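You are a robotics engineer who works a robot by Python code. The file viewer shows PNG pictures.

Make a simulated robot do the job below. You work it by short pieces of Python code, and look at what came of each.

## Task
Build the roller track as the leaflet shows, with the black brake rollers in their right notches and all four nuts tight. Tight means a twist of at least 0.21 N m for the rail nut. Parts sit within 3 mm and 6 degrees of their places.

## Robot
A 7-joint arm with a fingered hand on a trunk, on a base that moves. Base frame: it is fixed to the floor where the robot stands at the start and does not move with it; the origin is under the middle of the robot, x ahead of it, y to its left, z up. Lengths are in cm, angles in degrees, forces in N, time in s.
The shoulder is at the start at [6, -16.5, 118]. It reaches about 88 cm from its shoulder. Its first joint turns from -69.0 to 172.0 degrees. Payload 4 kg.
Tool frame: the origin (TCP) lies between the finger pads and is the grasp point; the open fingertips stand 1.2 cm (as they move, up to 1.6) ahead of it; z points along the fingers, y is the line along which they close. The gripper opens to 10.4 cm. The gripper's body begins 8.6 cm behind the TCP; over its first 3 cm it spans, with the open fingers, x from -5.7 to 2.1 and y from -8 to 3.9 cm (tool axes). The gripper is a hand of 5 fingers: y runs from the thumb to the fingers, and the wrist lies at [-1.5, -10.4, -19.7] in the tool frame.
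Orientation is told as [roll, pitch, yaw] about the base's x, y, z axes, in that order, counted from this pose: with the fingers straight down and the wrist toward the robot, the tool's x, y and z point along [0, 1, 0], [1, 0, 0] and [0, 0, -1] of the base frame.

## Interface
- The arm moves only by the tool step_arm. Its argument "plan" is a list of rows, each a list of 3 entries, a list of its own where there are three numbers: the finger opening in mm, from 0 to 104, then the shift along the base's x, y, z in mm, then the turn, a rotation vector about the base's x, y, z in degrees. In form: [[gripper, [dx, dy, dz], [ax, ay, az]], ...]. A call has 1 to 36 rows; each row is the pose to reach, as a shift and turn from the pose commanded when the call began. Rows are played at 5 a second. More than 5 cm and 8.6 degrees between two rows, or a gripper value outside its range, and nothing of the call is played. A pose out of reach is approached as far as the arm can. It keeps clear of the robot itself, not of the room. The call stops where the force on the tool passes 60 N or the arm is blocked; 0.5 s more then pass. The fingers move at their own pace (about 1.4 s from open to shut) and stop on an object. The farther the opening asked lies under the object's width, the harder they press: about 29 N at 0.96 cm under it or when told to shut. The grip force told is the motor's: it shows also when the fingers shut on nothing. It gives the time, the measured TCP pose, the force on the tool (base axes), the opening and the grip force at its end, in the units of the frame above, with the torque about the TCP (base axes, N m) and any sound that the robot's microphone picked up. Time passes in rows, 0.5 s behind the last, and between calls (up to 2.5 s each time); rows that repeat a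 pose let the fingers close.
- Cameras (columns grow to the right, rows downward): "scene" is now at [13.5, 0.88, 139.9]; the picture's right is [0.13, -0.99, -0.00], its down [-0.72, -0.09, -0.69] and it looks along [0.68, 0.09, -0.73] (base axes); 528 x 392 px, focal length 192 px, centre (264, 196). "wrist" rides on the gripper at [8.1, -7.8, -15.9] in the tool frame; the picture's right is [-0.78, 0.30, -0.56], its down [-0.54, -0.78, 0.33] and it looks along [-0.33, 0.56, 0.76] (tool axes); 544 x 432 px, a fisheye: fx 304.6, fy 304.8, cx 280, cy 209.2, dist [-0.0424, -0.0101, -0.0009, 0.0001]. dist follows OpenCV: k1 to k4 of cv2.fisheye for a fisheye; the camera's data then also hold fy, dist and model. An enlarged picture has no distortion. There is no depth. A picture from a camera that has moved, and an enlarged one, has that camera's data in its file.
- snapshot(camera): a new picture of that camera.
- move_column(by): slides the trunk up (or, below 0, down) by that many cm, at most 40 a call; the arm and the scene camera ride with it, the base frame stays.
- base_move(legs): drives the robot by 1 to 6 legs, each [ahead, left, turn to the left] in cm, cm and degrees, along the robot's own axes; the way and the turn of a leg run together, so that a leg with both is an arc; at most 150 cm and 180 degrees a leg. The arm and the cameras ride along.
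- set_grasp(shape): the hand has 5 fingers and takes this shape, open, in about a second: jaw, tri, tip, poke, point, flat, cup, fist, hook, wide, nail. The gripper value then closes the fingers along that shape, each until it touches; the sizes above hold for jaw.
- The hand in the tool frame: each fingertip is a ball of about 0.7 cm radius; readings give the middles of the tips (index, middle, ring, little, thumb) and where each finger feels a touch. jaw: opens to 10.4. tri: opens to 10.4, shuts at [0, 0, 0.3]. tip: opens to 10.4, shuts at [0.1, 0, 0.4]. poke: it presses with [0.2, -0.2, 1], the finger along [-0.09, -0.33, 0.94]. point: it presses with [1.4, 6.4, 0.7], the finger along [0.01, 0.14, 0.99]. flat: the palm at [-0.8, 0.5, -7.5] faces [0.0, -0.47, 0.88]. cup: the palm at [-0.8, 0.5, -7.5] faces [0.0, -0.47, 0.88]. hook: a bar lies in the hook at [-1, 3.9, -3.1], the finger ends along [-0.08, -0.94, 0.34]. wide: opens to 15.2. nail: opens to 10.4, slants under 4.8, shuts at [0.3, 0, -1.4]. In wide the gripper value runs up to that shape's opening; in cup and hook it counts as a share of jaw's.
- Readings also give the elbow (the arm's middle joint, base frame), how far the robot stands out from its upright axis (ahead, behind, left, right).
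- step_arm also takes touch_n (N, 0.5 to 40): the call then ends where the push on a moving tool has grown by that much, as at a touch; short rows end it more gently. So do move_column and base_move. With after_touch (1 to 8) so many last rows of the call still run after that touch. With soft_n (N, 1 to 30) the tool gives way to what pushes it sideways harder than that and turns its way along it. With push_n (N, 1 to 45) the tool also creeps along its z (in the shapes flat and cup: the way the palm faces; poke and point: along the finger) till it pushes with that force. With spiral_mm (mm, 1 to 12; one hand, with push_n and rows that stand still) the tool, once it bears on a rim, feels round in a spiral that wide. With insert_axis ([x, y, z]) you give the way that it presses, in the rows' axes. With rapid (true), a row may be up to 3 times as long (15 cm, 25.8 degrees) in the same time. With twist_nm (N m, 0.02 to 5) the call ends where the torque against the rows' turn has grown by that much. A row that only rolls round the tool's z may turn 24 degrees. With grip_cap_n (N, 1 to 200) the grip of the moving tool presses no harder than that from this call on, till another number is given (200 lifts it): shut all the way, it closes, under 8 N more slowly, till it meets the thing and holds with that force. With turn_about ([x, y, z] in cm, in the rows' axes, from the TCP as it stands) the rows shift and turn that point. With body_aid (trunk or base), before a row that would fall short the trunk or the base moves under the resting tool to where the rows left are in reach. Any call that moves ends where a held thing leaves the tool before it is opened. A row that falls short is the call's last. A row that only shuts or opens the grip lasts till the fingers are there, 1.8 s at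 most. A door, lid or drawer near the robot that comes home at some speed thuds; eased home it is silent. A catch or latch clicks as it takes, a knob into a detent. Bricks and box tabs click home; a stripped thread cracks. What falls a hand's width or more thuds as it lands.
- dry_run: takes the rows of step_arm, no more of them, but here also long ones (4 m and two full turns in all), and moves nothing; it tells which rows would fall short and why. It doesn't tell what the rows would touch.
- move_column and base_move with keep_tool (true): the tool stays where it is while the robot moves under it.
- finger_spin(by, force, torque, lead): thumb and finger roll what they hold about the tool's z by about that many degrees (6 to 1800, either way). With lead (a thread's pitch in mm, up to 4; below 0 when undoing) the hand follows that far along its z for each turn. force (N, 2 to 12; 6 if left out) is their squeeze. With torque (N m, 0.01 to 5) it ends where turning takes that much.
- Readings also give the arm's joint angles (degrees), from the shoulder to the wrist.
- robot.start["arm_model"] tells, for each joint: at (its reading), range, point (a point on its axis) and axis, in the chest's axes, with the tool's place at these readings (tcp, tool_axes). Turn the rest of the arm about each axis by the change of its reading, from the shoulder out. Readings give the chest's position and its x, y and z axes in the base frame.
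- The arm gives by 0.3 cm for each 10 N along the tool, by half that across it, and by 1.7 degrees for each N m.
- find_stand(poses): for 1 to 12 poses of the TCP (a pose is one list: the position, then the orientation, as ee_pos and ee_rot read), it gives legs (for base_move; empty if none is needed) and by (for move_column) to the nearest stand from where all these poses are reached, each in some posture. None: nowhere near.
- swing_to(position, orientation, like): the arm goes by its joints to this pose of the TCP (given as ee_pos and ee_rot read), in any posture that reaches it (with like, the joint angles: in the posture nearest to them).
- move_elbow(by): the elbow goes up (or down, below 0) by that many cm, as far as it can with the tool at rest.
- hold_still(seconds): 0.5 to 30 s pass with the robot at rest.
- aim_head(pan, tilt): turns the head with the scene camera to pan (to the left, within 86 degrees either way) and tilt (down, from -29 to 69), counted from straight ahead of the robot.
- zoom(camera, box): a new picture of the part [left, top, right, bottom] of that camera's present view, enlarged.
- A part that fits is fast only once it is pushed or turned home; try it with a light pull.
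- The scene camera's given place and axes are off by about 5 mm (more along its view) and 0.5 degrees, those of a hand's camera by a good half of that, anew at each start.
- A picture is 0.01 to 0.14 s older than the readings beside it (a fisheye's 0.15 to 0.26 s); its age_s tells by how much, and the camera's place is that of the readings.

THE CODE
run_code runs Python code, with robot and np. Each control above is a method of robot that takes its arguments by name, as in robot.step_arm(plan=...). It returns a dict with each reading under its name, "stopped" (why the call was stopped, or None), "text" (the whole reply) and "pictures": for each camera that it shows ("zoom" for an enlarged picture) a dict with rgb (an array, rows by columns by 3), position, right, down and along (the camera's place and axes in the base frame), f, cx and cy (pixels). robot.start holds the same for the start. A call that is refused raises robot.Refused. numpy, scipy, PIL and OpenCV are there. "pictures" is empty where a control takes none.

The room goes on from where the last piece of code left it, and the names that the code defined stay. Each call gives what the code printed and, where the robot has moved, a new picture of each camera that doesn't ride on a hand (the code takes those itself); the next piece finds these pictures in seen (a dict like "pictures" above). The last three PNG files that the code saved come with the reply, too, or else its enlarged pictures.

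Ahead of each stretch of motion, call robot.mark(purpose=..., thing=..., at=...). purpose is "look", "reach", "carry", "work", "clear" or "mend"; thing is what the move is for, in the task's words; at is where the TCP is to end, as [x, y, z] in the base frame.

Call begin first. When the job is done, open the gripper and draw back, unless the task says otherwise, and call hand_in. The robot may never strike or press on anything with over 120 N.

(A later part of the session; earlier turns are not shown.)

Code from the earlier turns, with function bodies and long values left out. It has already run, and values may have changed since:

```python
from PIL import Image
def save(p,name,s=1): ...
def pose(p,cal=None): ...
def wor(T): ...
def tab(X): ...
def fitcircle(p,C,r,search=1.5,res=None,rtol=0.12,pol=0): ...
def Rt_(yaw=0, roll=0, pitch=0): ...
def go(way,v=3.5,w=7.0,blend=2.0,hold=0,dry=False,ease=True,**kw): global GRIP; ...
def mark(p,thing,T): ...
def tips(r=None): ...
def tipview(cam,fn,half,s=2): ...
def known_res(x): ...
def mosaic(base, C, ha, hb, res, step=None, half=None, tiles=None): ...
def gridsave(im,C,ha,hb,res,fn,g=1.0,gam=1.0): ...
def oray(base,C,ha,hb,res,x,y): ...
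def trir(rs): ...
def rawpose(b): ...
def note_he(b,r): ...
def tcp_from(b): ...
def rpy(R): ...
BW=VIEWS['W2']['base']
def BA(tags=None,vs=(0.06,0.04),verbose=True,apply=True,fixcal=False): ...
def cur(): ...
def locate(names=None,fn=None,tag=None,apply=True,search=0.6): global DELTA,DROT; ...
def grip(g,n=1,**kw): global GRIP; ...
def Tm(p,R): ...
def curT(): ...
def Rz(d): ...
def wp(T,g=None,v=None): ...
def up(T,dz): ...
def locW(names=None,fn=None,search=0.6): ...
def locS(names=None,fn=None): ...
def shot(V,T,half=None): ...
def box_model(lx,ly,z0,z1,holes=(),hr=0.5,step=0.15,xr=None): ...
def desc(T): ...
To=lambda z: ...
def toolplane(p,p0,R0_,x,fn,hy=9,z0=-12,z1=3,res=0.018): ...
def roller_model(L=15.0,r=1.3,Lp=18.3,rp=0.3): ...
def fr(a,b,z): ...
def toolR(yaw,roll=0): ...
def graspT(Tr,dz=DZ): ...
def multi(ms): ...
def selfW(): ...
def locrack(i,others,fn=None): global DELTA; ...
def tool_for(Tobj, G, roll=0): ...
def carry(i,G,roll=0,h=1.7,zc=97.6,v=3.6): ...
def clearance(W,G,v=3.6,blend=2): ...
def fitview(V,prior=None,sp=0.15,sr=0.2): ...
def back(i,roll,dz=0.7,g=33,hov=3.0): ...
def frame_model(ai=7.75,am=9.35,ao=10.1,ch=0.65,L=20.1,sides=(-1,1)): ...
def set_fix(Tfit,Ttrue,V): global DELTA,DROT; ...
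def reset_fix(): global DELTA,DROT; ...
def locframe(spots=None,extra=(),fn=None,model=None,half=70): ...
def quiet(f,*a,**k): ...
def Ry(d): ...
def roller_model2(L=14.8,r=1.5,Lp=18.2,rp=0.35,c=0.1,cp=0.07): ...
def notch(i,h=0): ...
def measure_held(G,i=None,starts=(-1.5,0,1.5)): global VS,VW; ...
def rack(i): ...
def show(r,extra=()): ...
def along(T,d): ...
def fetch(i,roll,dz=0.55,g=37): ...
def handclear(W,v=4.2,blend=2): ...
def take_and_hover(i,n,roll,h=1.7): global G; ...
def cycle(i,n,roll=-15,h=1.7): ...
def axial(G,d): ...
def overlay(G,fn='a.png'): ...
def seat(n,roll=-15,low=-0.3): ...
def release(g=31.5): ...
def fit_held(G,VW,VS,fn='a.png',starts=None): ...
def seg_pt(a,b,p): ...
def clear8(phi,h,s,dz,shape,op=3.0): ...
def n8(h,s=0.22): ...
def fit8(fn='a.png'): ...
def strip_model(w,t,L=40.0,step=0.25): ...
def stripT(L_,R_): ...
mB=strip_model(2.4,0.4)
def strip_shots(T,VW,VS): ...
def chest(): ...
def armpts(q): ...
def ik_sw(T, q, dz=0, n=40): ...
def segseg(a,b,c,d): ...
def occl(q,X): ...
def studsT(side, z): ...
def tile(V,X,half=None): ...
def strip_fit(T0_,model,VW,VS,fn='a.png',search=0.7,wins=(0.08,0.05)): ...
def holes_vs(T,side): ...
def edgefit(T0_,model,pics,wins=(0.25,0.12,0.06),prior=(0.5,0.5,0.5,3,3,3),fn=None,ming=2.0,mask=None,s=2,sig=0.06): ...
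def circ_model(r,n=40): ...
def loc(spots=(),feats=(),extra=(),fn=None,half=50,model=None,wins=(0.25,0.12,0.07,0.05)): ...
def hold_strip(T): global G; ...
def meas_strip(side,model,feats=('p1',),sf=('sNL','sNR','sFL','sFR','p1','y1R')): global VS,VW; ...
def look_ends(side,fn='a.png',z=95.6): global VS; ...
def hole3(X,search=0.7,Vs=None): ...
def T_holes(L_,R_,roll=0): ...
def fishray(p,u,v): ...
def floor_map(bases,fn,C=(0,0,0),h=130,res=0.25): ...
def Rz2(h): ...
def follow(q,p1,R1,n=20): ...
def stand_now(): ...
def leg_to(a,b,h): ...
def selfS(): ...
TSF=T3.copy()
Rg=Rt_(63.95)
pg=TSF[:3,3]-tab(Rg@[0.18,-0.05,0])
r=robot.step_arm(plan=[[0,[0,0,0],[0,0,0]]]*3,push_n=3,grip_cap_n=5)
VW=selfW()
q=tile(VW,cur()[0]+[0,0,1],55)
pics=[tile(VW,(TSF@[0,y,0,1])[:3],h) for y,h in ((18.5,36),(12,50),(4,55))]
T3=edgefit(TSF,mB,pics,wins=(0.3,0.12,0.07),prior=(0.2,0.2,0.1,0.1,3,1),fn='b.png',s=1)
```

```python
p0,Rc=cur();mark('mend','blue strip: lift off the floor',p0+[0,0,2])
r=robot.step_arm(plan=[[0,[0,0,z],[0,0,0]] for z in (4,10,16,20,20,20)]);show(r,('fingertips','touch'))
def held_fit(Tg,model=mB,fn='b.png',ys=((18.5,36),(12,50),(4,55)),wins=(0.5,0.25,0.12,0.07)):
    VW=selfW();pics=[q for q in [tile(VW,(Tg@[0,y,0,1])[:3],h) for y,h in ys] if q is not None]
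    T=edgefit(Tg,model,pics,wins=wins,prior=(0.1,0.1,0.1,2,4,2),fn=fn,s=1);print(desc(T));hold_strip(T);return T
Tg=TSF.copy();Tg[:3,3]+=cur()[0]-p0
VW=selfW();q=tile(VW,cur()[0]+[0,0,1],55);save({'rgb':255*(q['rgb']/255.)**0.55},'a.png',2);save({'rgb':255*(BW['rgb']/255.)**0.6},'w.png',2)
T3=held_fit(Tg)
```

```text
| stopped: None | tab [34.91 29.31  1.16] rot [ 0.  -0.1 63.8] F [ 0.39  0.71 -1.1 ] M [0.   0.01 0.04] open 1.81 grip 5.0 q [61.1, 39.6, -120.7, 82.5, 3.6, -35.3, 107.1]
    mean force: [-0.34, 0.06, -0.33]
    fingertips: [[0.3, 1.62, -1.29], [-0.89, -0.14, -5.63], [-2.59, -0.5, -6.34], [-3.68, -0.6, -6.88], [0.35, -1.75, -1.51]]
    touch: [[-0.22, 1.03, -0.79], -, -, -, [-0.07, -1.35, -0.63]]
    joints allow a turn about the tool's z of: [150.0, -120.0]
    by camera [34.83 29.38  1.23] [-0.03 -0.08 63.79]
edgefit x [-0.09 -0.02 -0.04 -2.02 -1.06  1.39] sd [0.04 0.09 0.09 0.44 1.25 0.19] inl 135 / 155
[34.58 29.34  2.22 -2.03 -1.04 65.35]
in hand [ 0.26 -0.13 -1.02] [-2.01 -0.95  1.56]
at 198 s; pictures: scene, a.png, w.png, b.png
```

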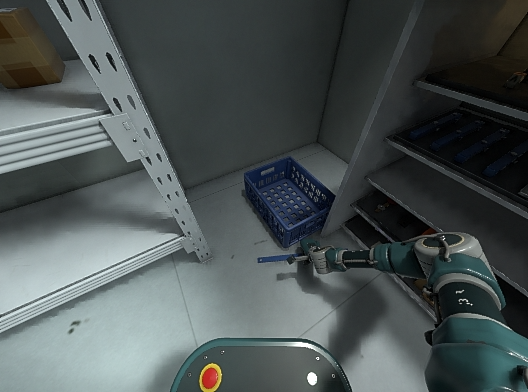

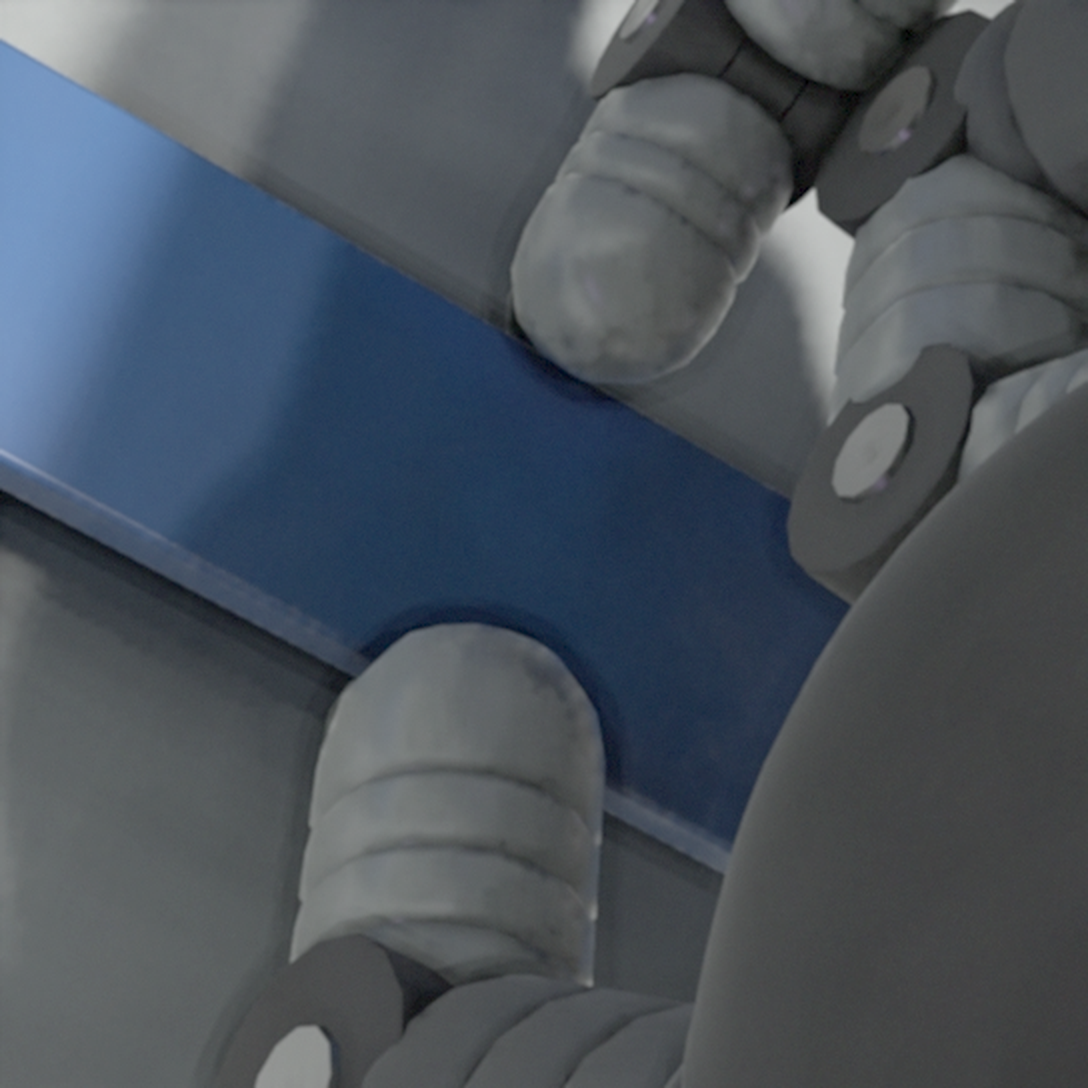

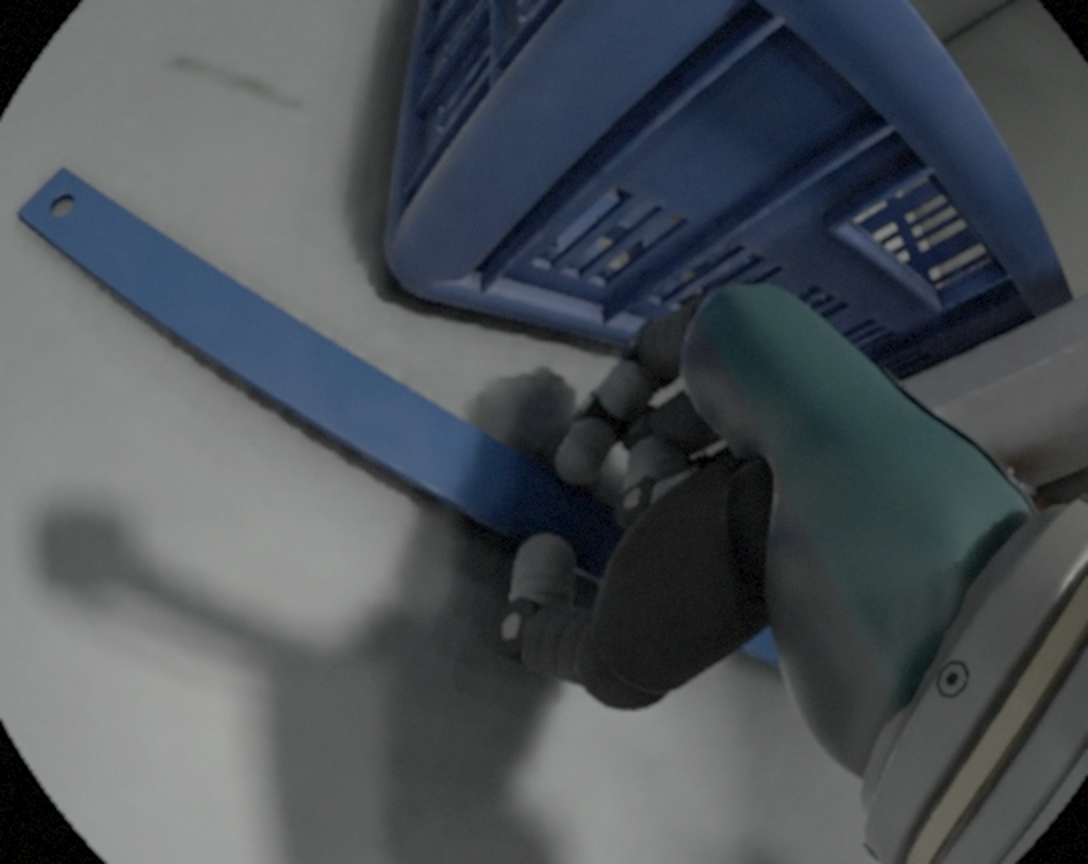

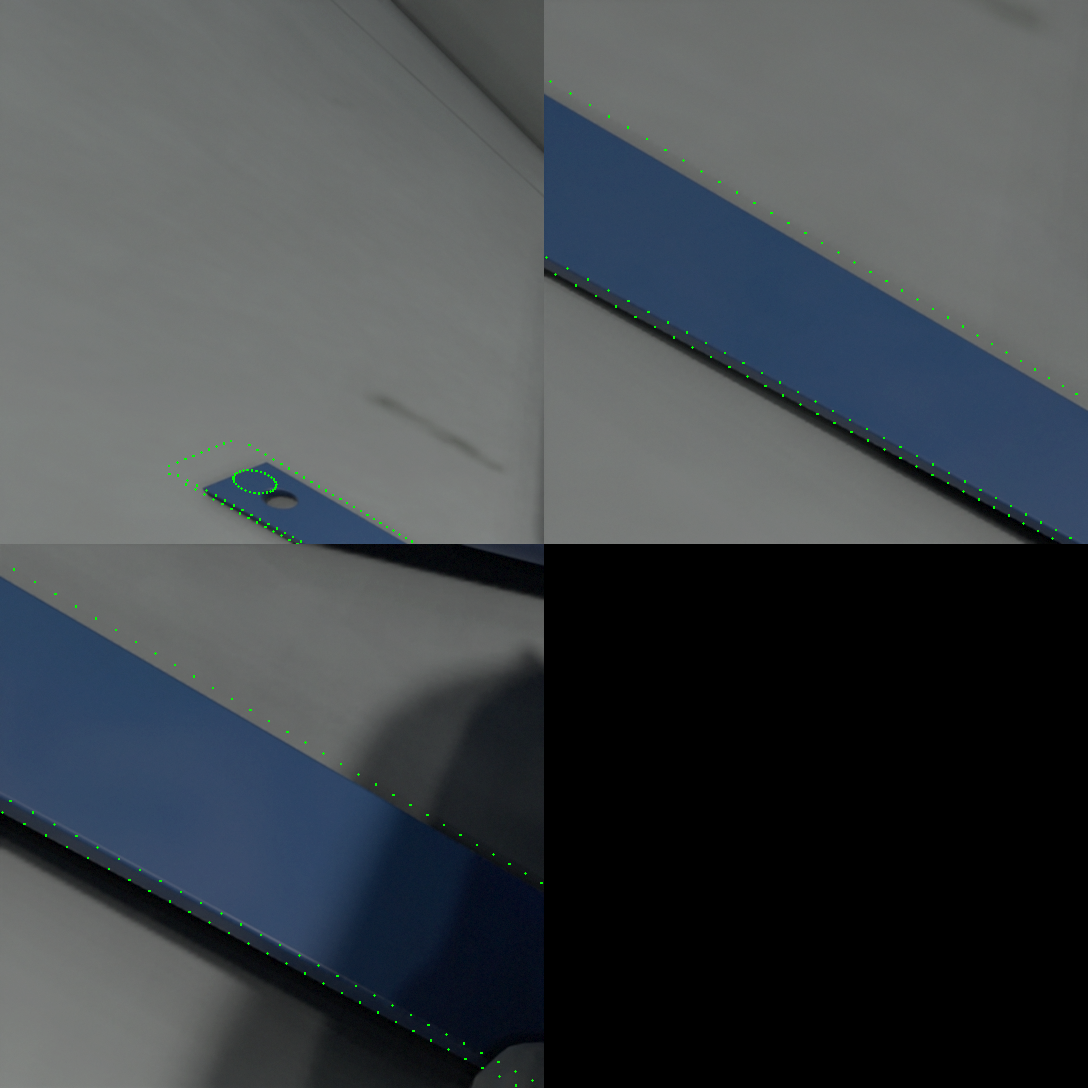

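```python
VS=selfS();VW=selfW()
XL=np.array([17.98,37.53,0.8]);XR=np.array([51.2,21.2,3.5])
hl,e=hole3(XL,search=1.2);print(hl,e)
qs=[tile(VS,XL,30),tile(VS,XR,30),tile(VW,cur()[0]+tab(Rt_(63.9)@[-8,0,-1]),40),tile(VW,cur()[0]+tab(Rt_(63.9)@[0,0,-1]),30)]
S=Image.new('RGB',(1088,1088))
for i,q in enumerate(qs):S.paste(Image.fromarray((255*(q['rgb']/255.)**0.6).astype(np.uint8)),((i%2)*544,(i//2)*544))
S.save('a.png')
```

```text
[18.14 37.2   0.46  0.76]
[17.92 37.3   0.42  0.49]
[17.99 37.44  0.46] 0.003
at 198 s; pictures: a.png
```

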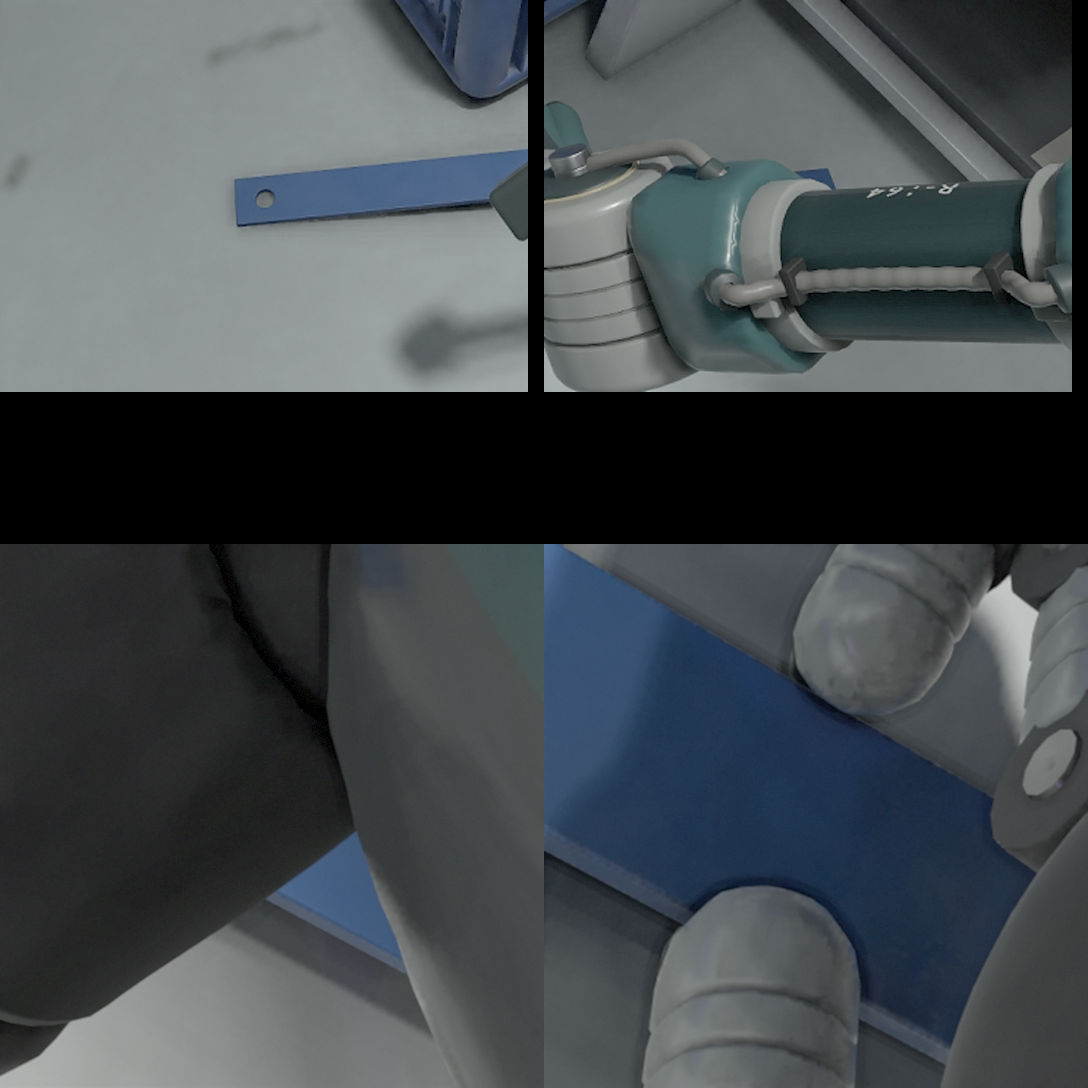

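```python
p0,Rc=cur();xl=tab(Rc@[1,0,0])
pd=np.r_[p0[:2],-0.5]
mark('mend','blue strip: pinch again, a little farther left',pd+0.9*xl)
r=go([(pd,None,0)],v=0.8,blend=1.0)
def rel(d):return [round(float(t),2) for t in wor(d)*10]
r=robot.step_arm(plan=[[31,[0,0,0],[0,0,0]],[31,rel(0.45*xl),[0,0,0]],[31,rel(0.9*xl),[0,0,0]]]);GRIP=31;show(r)
r=robot.step_arm(plan=[[31,[0,0,0],[0,0,0]]]*7,push_n=3);show(r,('fingertips','touch'))
VW=selfW();q=tile(VW,cur()[0]+[0,0,1],55);save({'rgb':255*(q['rgb']/255.)**0.55},'a.png',2)
pics=[tile(VW,(TSF@[0,y,0,1])[:3],h) for y,h in ((18.5,36),(12,50),(4,55))]
T3=edgefit(TSF,mB,pics,wins=(0.3,0.12,0.07),prior=(0.2,0.2,0.01,0.01,0.01,1),fn='b.png',s=1);print(desc(T3))
print('strip in tool',(np.linalg.inv(curT())@T3)[:3,3])
```

```text
| stopped: None | tab [34.88 29.27 -0.42] rot [ 0.1 -0.1 63.8] F [ 0.39  0.71 -1.8 ] M [0.02 0.   0.04] open 1.81 grip 4.8 q [58.6, 38.2, -119.5, 79.1, 1.9, -33.9, 107.9]
    touch: [[-0.13, 1.11, -0.85], -, -, -, [-0.12, -1.22, -0.72]]
    joints allow a turn about the tool's z of: [140.0, -110.0]
    by camera [34.93 29.27 -0.39] [ 0.06  0.01 63.76]
| stopped: None | tab [33.85 29.65 -0.61] rot [ 0.  -0.1 63.8] F [-0.54  0.54  0.3 ] M [ 0.    0.   -0.02] open 3.15 grip 0.1 q [59.1, 36.9, -120.8, 79.4, 2.0, -35.1, 109.3]
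    joints allow a turn about the tool's z of: [140.0, -110.0]
    by camera [33.92 29.66 -0.45] [ 0.07 -0.08 63.88]
| stopped: None | tab [33.98 29.71 -0.66] rot [ 0.1 -0.2 63.8] F [ 0.26 -0.43  2.5 ] M [0.08 0.01 0.  ] open 3.09 grip 0.0 q [58.8, 36.8, -120.5, 78.9, 1.7, -34.9, 109.4]
    mean force: [0.12, -0.47, 2.55]
    fingertips: [[0.22, 2.22, -1.39], [-0.93, -0.34, -4.74], [-2.5, -0.72, -5.56], [-3.59, -0.81, -6.21], [0.2, -2.28, -1.46]]
    touch: [[0.61, 1.81, -0.71], -, -, -, -]
    joints allow a turn about the tool's z of: [130.0, -110.0]
    by camera [33.94 29.67 -0.67] [ 0.11 -0.13 63.75]
edgefit x [-0.03  0.1  -0.   -0.    0.    0.21] sd [0.02 0.02 0.01 0.01 0.01 0.07] inl 227 / 246
[34.53 29.44  0.39 -0.    0.   64.16]
strip in tool [-0.61  0.03 -1.06]
at 204 s; pictures: scene, a.png, b.png
```

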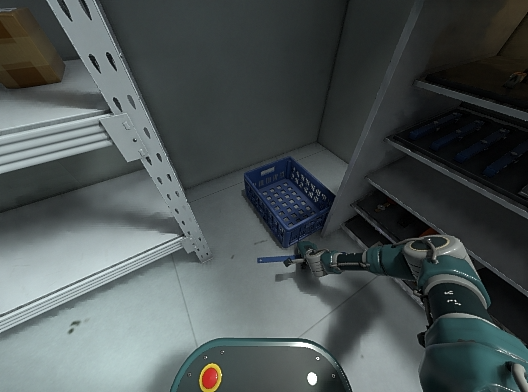

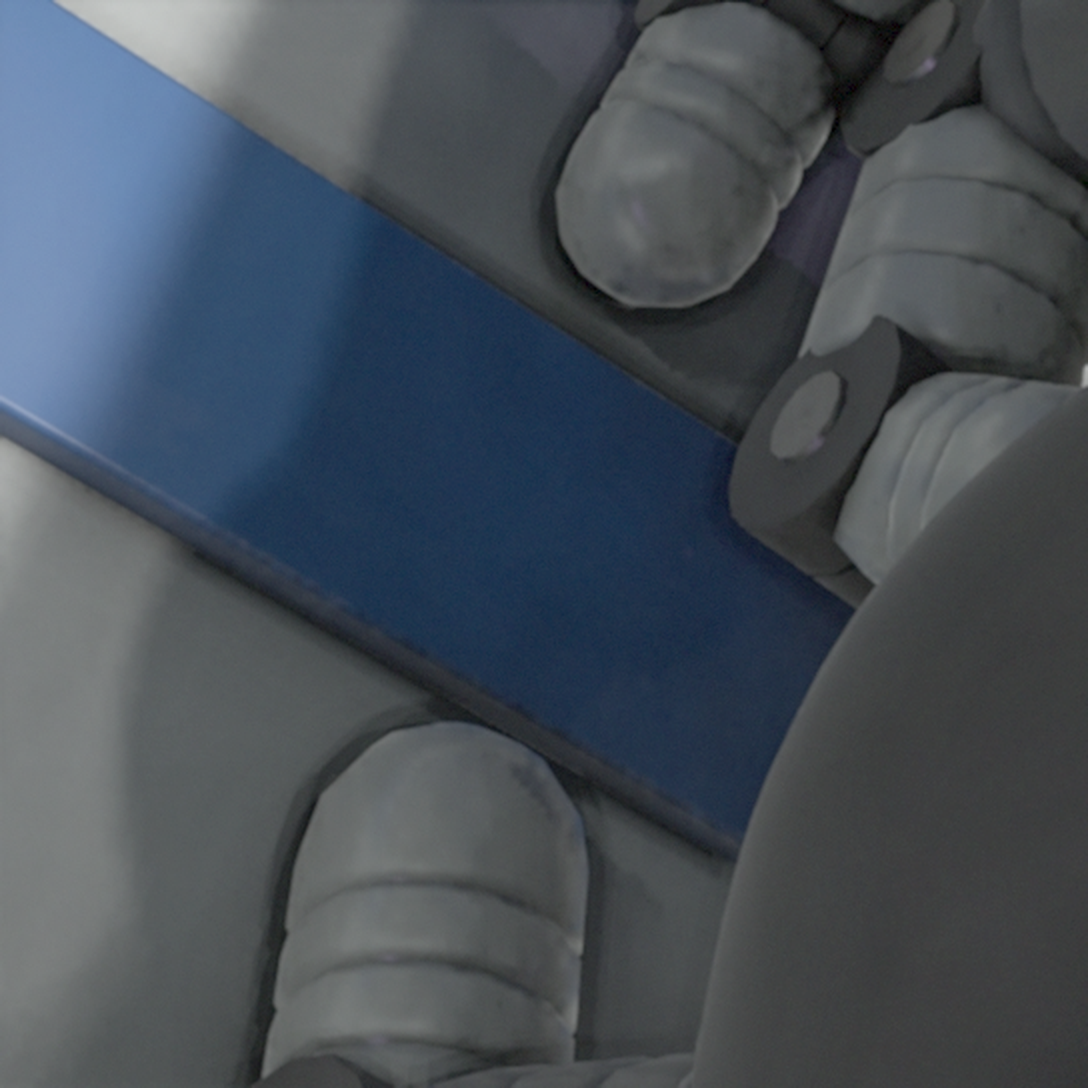

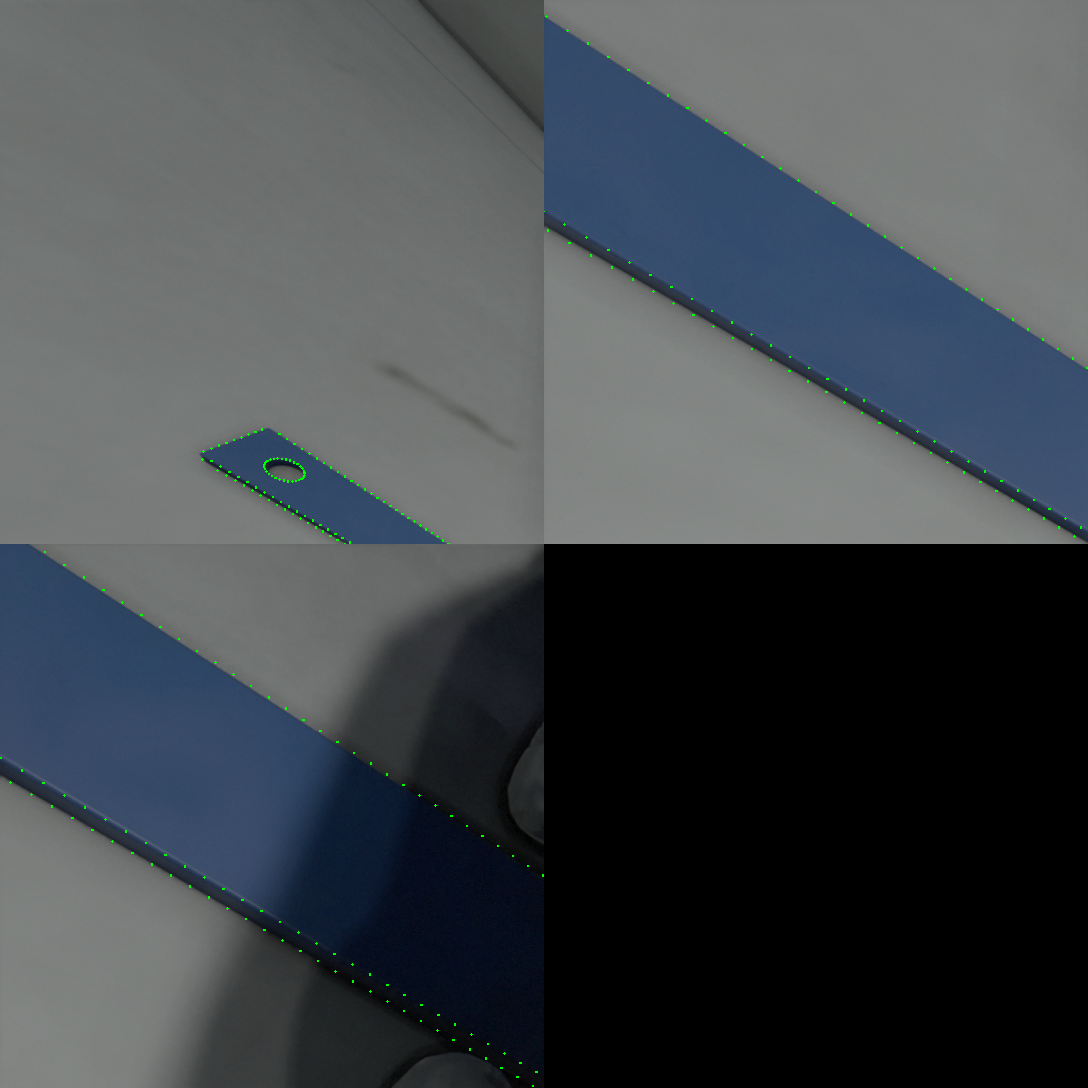

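```python
TSF=T3.copy()
r=robot.step_arm(plan=[[0,[0,0,0],[0,0,0]]]*3,push_n=3,grip_cap_n=5);GRIP=0;show(r,('fingertips','touch'))
p0,Rc=cur();mark('mend','blue strip: lift off the floor',p0+[0,0,3])
r=robot.step_arm(plan=[[0,[0,0,z],[0,0,0]] for z in (4,11,19,26,30,30,30)]);show(r,('fingertips','touch'))
VS=selfS();VW=selfW();save({'rgb':255*(BW['rgb']/255.)**0.6},'w.png',2)
XL=(TSF@[0,18.5,0,1])[:3]+[0,0,3]
qs=[tile(VS,XL,30),tile(VS,[51.2,21.2,3.5],30),tile(VW,cur()[0]+tab(Rt_(63.9)@[-8,0,-1]),40),tile(VW,cur()[0]+tab(Rt_(63.9)@[0,0,-1]),30)]
def quad(qs,fn='a.png',gam=0.6):
    S=Image.new('RGB',(1088,544*((len(qs)+1)//2)))
    for i,q in enumerate(qs):
        if q is not None:S.paste(Image.fromarray((255*(q['rgb']/255.)**gam).astype(np.uint8)),((i%2)*544,(i//2)*544))
    S.save(fn)
quad(qs)
try:print(hole3(XL,search=1.8),cur()[0])
except Exception as e:print(e)
```

```text
| stopped: None | tab [33.89 29.61 -0.7 ] rot [ 0.1 -0.1 63.8] F [-0.94 -1.56  4.7 ] M [-0.01  0.03  0.01] open 1.97 grip 4.8 q [58.8, 36.8, -120.5, 78.9, 1.8, -34.9, 109.3]
    mean force: [0.5, 1.46, 3.15]
    fingertips: [[0.28, 1.62, -1.43], [-0.82, -0.42, -4.96], [-2.52, -0.71, -5.71], [-3.56, -0.86, -6.44], [0.17, -1.9, -1.49]]
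    touch: [[0.06, 1.17, -0.93], -, -, -, [0.01, -1.36, -0.86]]
    joints allow a turn about the tool's z of: [130.0, -110.0]
    by camera [33.89 29.62 -0.67] [ 0.13 -0.07 63.77]
| stopped: None | tab [33.97 29.68  2.36] rot [ 0.  -0.1 63.8] F [ 0.07  0.19 -1.2 ] M [ 0.   -0.02  0.02] open 1.73 grip 4.7 q [62.4, 39.7, -120.8, 84.9, 5.1, -37.2, 106.0]
    mean force: [-0.21, 0.09, -0.93]
    fingertips: [[0.25, 1.61, -1.34], [-0.84, -0.28, -5.66], [-2.49, -0.56, -6.32], [-3.66, -0.64, -6.89], [0.29, -1.77, -1.49]]
    touch: [[-0.11, 1.15, -0.74], -, -, -, [-0.13, -1.26, -0.71]]
    joints allow a turn about the tool's z of: [160.0, -130.0]
    by camera [34.21 29.81  2.19] [ 0.06 -0.12 63.86]
[17.83 37.64  0.5   0.93]
[17.89 37.38  0.42  0.79]
(array([17.9 , 37.38,  3.6 ]), 0.086) [34.09 29.74  2.28]
at 207 s; pictures: scene, w.png, a.png
```

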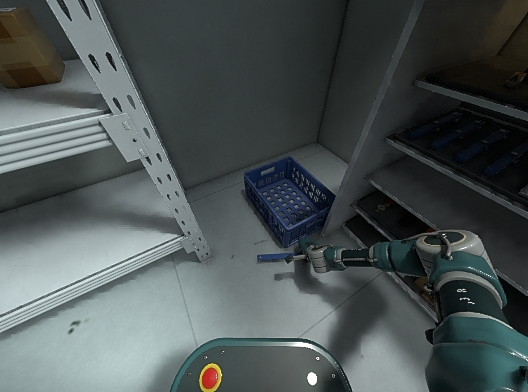

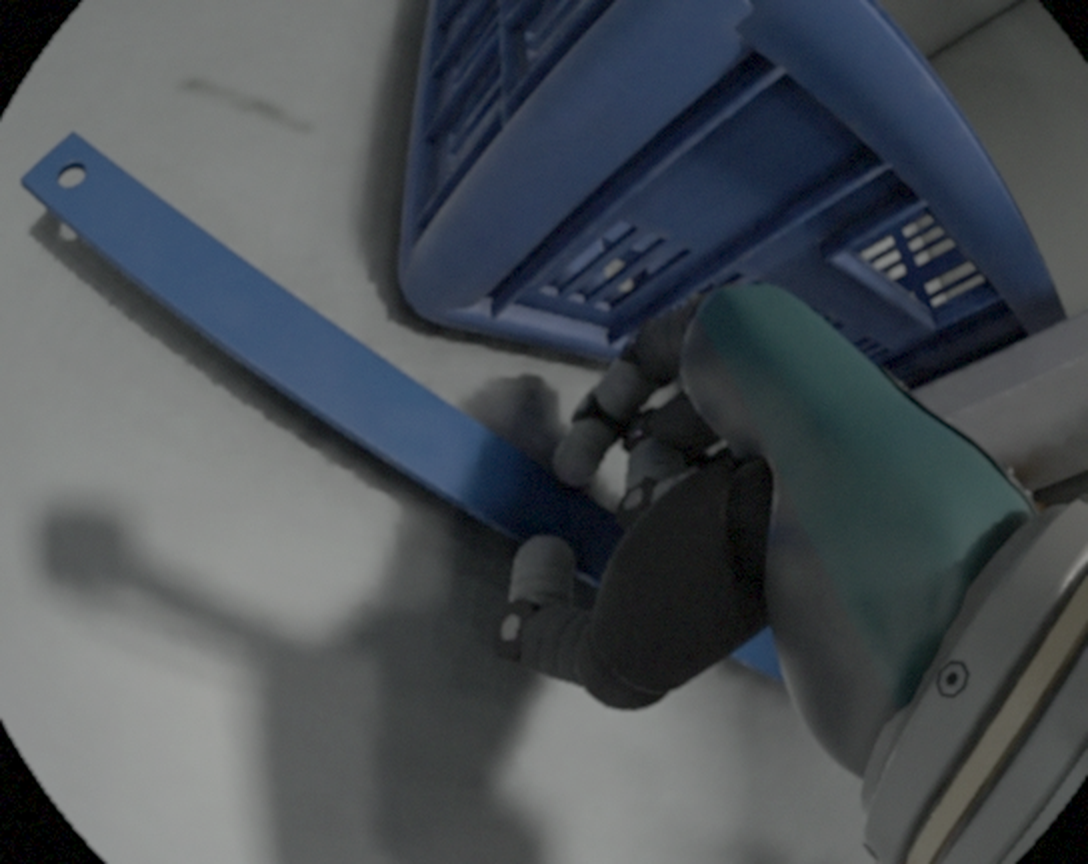

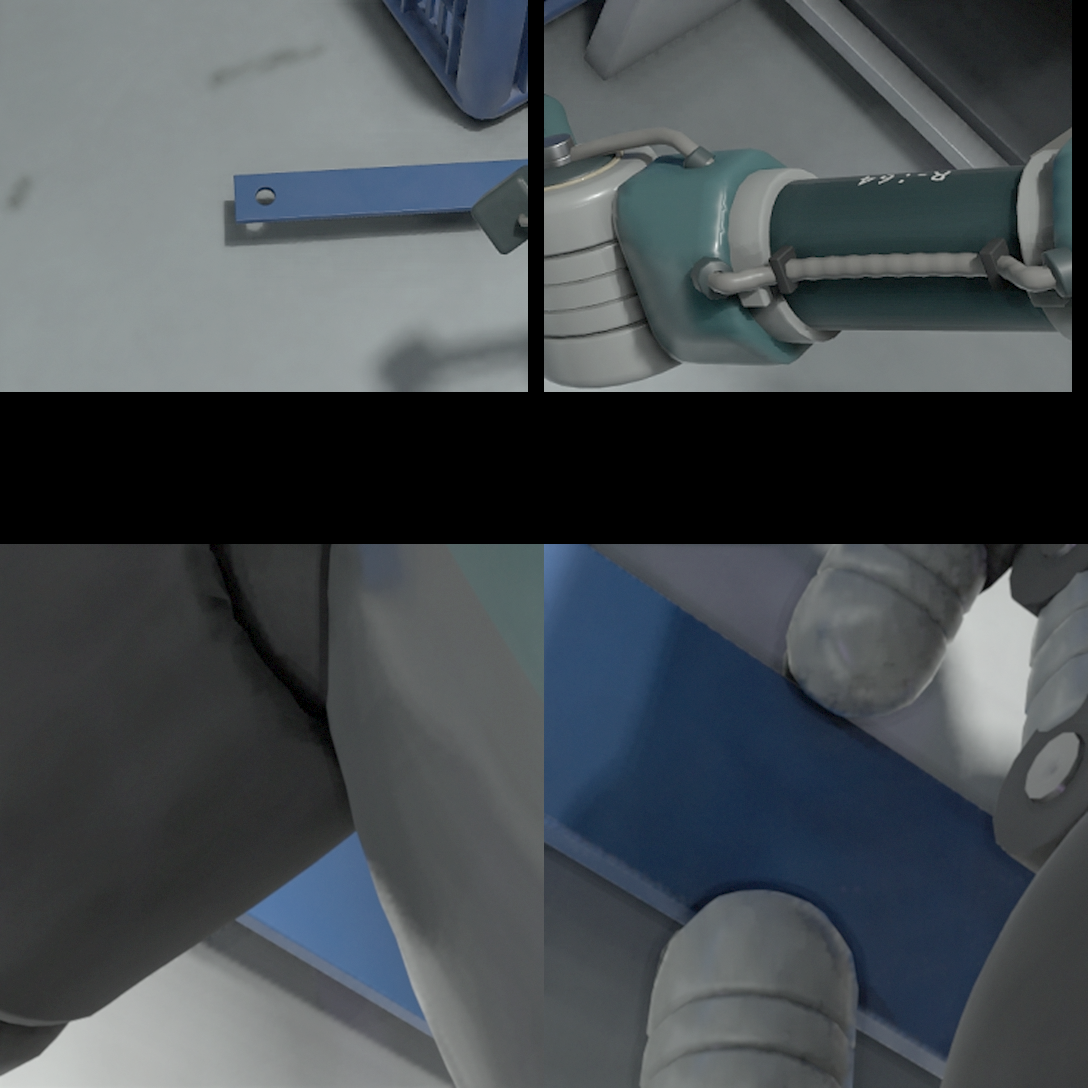

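```python
def held_state(Tg,model=mB,fn='b.png'):
    VW=selfW();X=(Tg@[0,18.5,0,1])[:3];q=tile(VW,X);c=fitcircle(q,X,0.5,1.5)
    o,R=pose(q);d=wor([c[0],c[1],X[2]])-o;T=curT();Ti=np.linalg.inv(T)
    ot=(Ti@np.r_[tab(o),1])[:3];dt=Ti[:3,:3]@tab(d/np.linalg.norm(d));return ot,dt,c
Tg=up(TSF,3.1);W1=dict(BW)
o1,d1,c=held_state(Tg);print(o1+d1*(-1.3-o1[2])/d1[2],c)
r=robot.hold_still(seconds=4);show(r,('fingertips','touch'))
o1,d1,c=held_state(Tg);print(o1+d1*(-1.3-o1[2])/d1[2],c)
VW=selfW();VS=selfS();print(hole3(XL,search=1.8),cur()[0])
quad([qs[3],tile(VW,cur()[0]+tab(Rt_(63.9)@[0,0,-1]),30)])
```

```text
[17.93 -0.18 -1.3 ] [17.88 37.56  0.5   0.93]
| stopped: None | tab [33.97 29.66  2.35] rot [ 0.  -0.1 63.8] F [ 0.24 -0.2  -1.3 ] M [ 0.01 -0.    0.  ] open 1.74 grip 4.9 q [62.4, 39.7, -120.9, 84.9, 5.1, -37.1, 106.1]
    mean force: [-0.07, -0.04, -0.9]
    fingertips: [[0.25, 1.61, -1.34], [-0.84, -0.28, -5.66], [-2.5, -0.5, -6.44], [-3.66, -0.64, -6.89], [0.23, -1.9, -1.4]]
    touch: [[-0.1, 1.04, -0.76], -, -, -, [-0.14, -1.34, -0.68]]
    by camera [34.21 29.78  2.19] [ 0.07 -0.1  63.83]
[17.77 -1.67 -1.3 ] [17.37 36.12  0.5   0.92]
[17.32 36.19  0.51  0.93]
[17.4  36.1   0.44  0.78]
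(array([17.38, 36.07,  3.53]), 0.024) [34.09 29.72  2.27]
at 211 s; pictures: scene, a.png
```

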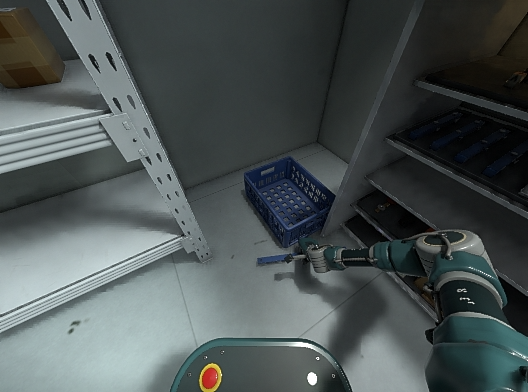

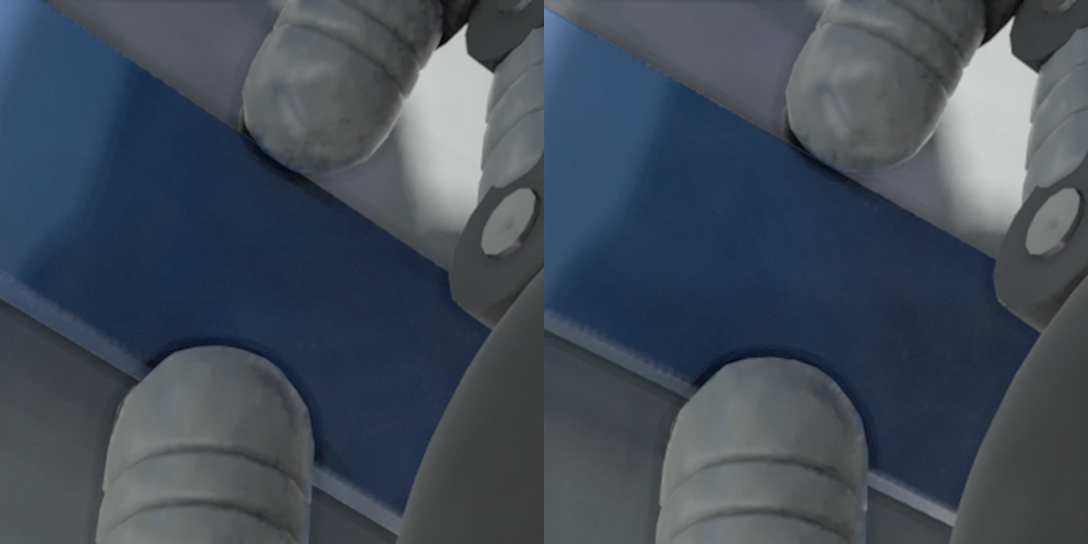

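```python
Tg=TSF.copy();Tg[:3,:3]=Rz(4.4)@Tg[:3,:3];Tg=up(Tg,3.1);XL=(Tg@[0,18.5,0,1])[:3]
q0_=tile(VW,cur()[0]+tab(Rt_(63.9)@[0,0,-1]),30)
for i in range(2):
    r=robot.hold_still(seconds=2);show(r,('fingertips','touch'))
    o1,d1,c=held_state(Tg);print(o1+d1*(-1.3-o1[2])/d1[2],c)
VW=selfW();VS=selfS();print(hole3(XL,search=1.8),cur()[0])
quad([q0_,tile(VW,cur()[0]+tab(Rt_(63.9)@[0,0,-1]),30)])
```

```text
| stopped: None | tab [33.97 29.66  2.35] rot [ 0.  -0.1 63.8] F [ 0.41 -0.59 -2.4 ] M [0.02 0.01 0.  ] open 1.8 grip 5.6 q [62.4, 39.7, -120.9, 84.9, 5.1, -37.1, 106.1]
    mean force: [0.04, -0.13, -1.08]
    fingertips: [[0.31, 1.7, -1.26], [-0.84, -0.28, -5.66], [-2.5, -0.5, -6.44], [-3.66, -0.64, -6.89], [0.28, -1.77, -1.58]]
    touch: [[-0.03, 1.17, -0.75], -, -, -, [-0.01, -1.18, -0.71]]
    by camera [34.21 29.78  2.19] [ 0.06 -0.1  63.84]
[16.26 -2.44 -1.3 ] [18.39 34.76  0.46  0.29]
| stopped: None | tab [33.97 29.66  2.34] rot [ 0.  -0.1 63.8] F [-0.65  0.8  -2.  ] M [ 0.01 -0.01 -0.01] open 1.82 grip 4.5 q [62.4, 39.7, -120.9, 84.9, 5.1, -37.1, 106.1]
    mean force: [0.09, 0.18, -1.09]
    fingertips: [[0.3, 1.57, -1.25], [-0.84, -0.28, -5.66], [-2.5, -0.5, -6.44], [-3.66, -0.64, -6.89], [0.17, -1.79, -1.45]]
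    touch: [[-0.09, 1.06, -0.82], -, -, -, [-0.11, -1.33, -0.76]]
    by camera [34.2  29.78  2.18] [ 0.07 -0.1  63.83]
[18.05 -0.16 -1.3 ] [17.79 37.6   0.42  0.47]
[17.71 37.81  0.53  0.72]
[18.01 37.47  0.44  0.65]
(array([17.94, 37.31,  4.02]), 0.056) [34.09 29.72  2.26]
at 215 s; pictures: scene, a.png
```

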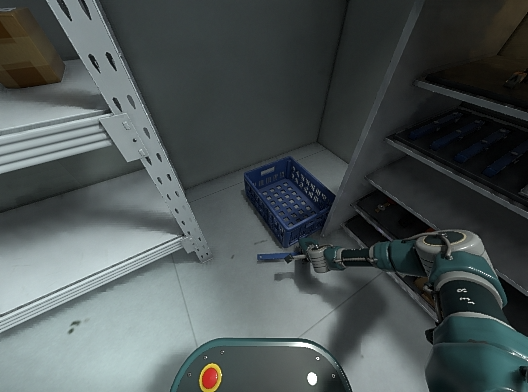

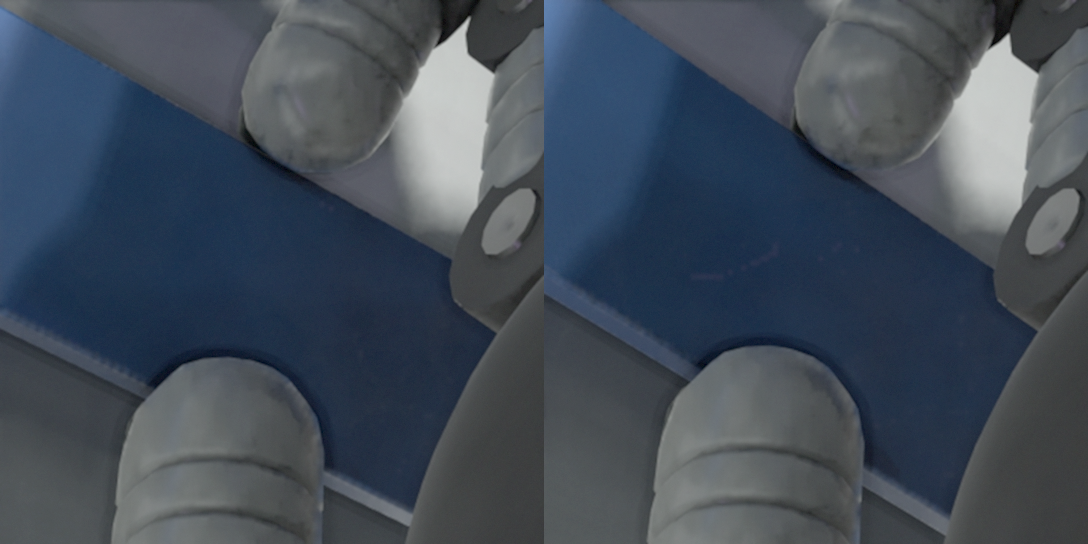

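```python
Tg=TSF.copy();Tg[:3,:3]=Rz(2)@Tg[:3,:3];Tg=up(Tg,3.3);XL=(Tg@[0,18.5,0,1])[:3]
r=robot.step_arm(plan=[[15,[0,0,0],[0,0,0]]]*3,grip_cap_n=12);GRIP=15;show(r,('fingertips','touch'))
o1,d1,c=held_state(Tg);print(o1+d1*(-1.3-o1[2])/d1[2],c)
ws=[BW]
for i in range(3):
    r=robot.hold_still(seconds=0.7);show(r,('fingertips','touch'));ws.append(BW)
    o1,d1,c=held_state(Tg);print(o1+d1*(-1.3-o1[2])/d1[2],c)
VW=selfW();VS=selfS();print(hole3(XL,search=1.8),cur()[0])
quad([q0_,tile(VW,cur()[0]+tab(Rt_(63.9)@[0,0,-1]),30)]+ws)
```

```text
| stopped: None | tab [33.97 29.66  2.34] rot [ 0.  -0.1 63.8] F [ 0.17 -0.39 -0.6 ] M [ 0.03  0.04 -0.02] open 1.65 grip 6.4 q [62.4, 39.7, -120.9, 84.9, 5.1, -37.1, 106.1]
    mean force: [0.09, 0.05, -1.13]
    fingertips: [[0.31, 1.59, -1.22], [-0.89, -0.24, -5.8], [-2.39, -0.36, -6.51], [-3.75, -0.57, -7.0], [0.09, -1.77, -1.4]]
    touch: [[-0.1, 1.09, -0.71], -, -, -, [-0.25, -1.3, -0.66]]
    joints allow a turn about the tool's z of: [160.0, -130.0]
    by camera [34.2  29.78  2.18] [ 0.06 -0.1  63.83]
[18.05 -1.23 -1.3 ] [17.41 36.48  0.51  0.94]
| stopped: None | tab [33.97 29.66  2.35] rot [ 0.  -0.1 63.8] F [ 0.28  0.43 -2.3 ] M [ 0.    0.   -0.01] open 1.65 grip 5.0 q [62.4, 39.7, -120.9, 84.9, 5.1, -37.1, 106.1]
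    mean force: [0.33, -0.05, -1.11]
    fingertips: [[0.29, 1.56, -1.35], [-0.86, -0.3, -5.8], [-2.39, -0.36, -6.51], [-3.75, -0.57, -7.0], [0.21, -1.74, -1.32]]
    touch: [[-0.21, 1.08, -0.74], -, -, -, [-0.21, -1.23, -0.59]]
    by camera [34.2  29.78  2.2 ] [ 0.06 -0.1  63.83]
[17.95 -0.67 -1.3 ] [17.73 36.95  0.5   0.93]
| stopped: None | tab [33.97 29.66  2.35] rot [ 0.  -0.1 63.8] F [ 0.06 -0.13 -1.3 ] M [-0.03 -0.02  0.01] open 1.65 grip 4.3 q [62.4, 39.7, -120.9, 84.9, 5.1, -37.1, 106.1]
    mean force: [0.09, -0.18, -0.92]
    fingertips: [[0.29, 1.56, -1.35], [-0.88, -0.16, -5.55], [-2.42, -0.51, -6.43], [-3.6, -0.58, -6.91], [0.21, -1.74, -1.32]]
    touch: [[-0.21, 1.18, -0.71], -, -, -, [-0.18, -1.29, -0.7]]
    by camera [34.19 29.78  2.2 ] [ 0.07 -0.1  63.83]
[17.98 -0.64 -1.3 ] [17.71 36.99  0.5   0.92]
| stopped: None | tab [33.97 29.66  2.34] rot [ 0.  -0.1 63.8] F [-0.2  -0.78 -0.7 ] M [-0.01  0.    0.  ] open 1.65 grip 4.4 q [62.4, 39.7, -120.9, 84.9, 5.1, -37.1, 106.1]
    mean force: [-0.13, 0.1, -1.06]
    fingertips: [[0.29, 1.56, -1.35], [-0.88, -0.16, -5.55], [-2.42, -0.51, -6.43], [-3.6, -0.58, -6.91], [0.21, -1.74, -1.32]]
    touch: [[-0.21, 1.06, -0.66], -, -, -, [-0.2, -1.24, -0.66]]
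    by camera [34.19 29.78  2.19] [ 0.06 -0.1  63.83]
[18.   -0.63 -1.3 ] [17.71 37.    0.5   0.94]
[17.71 37.    0.5   0.94]
[17.76 36.84  0.44  0.64]
(array([17.76, 36.83,  3.83]), 0.052) [34.08 29.72  2.26]
at 218 s; pictures: scene, a.png
```

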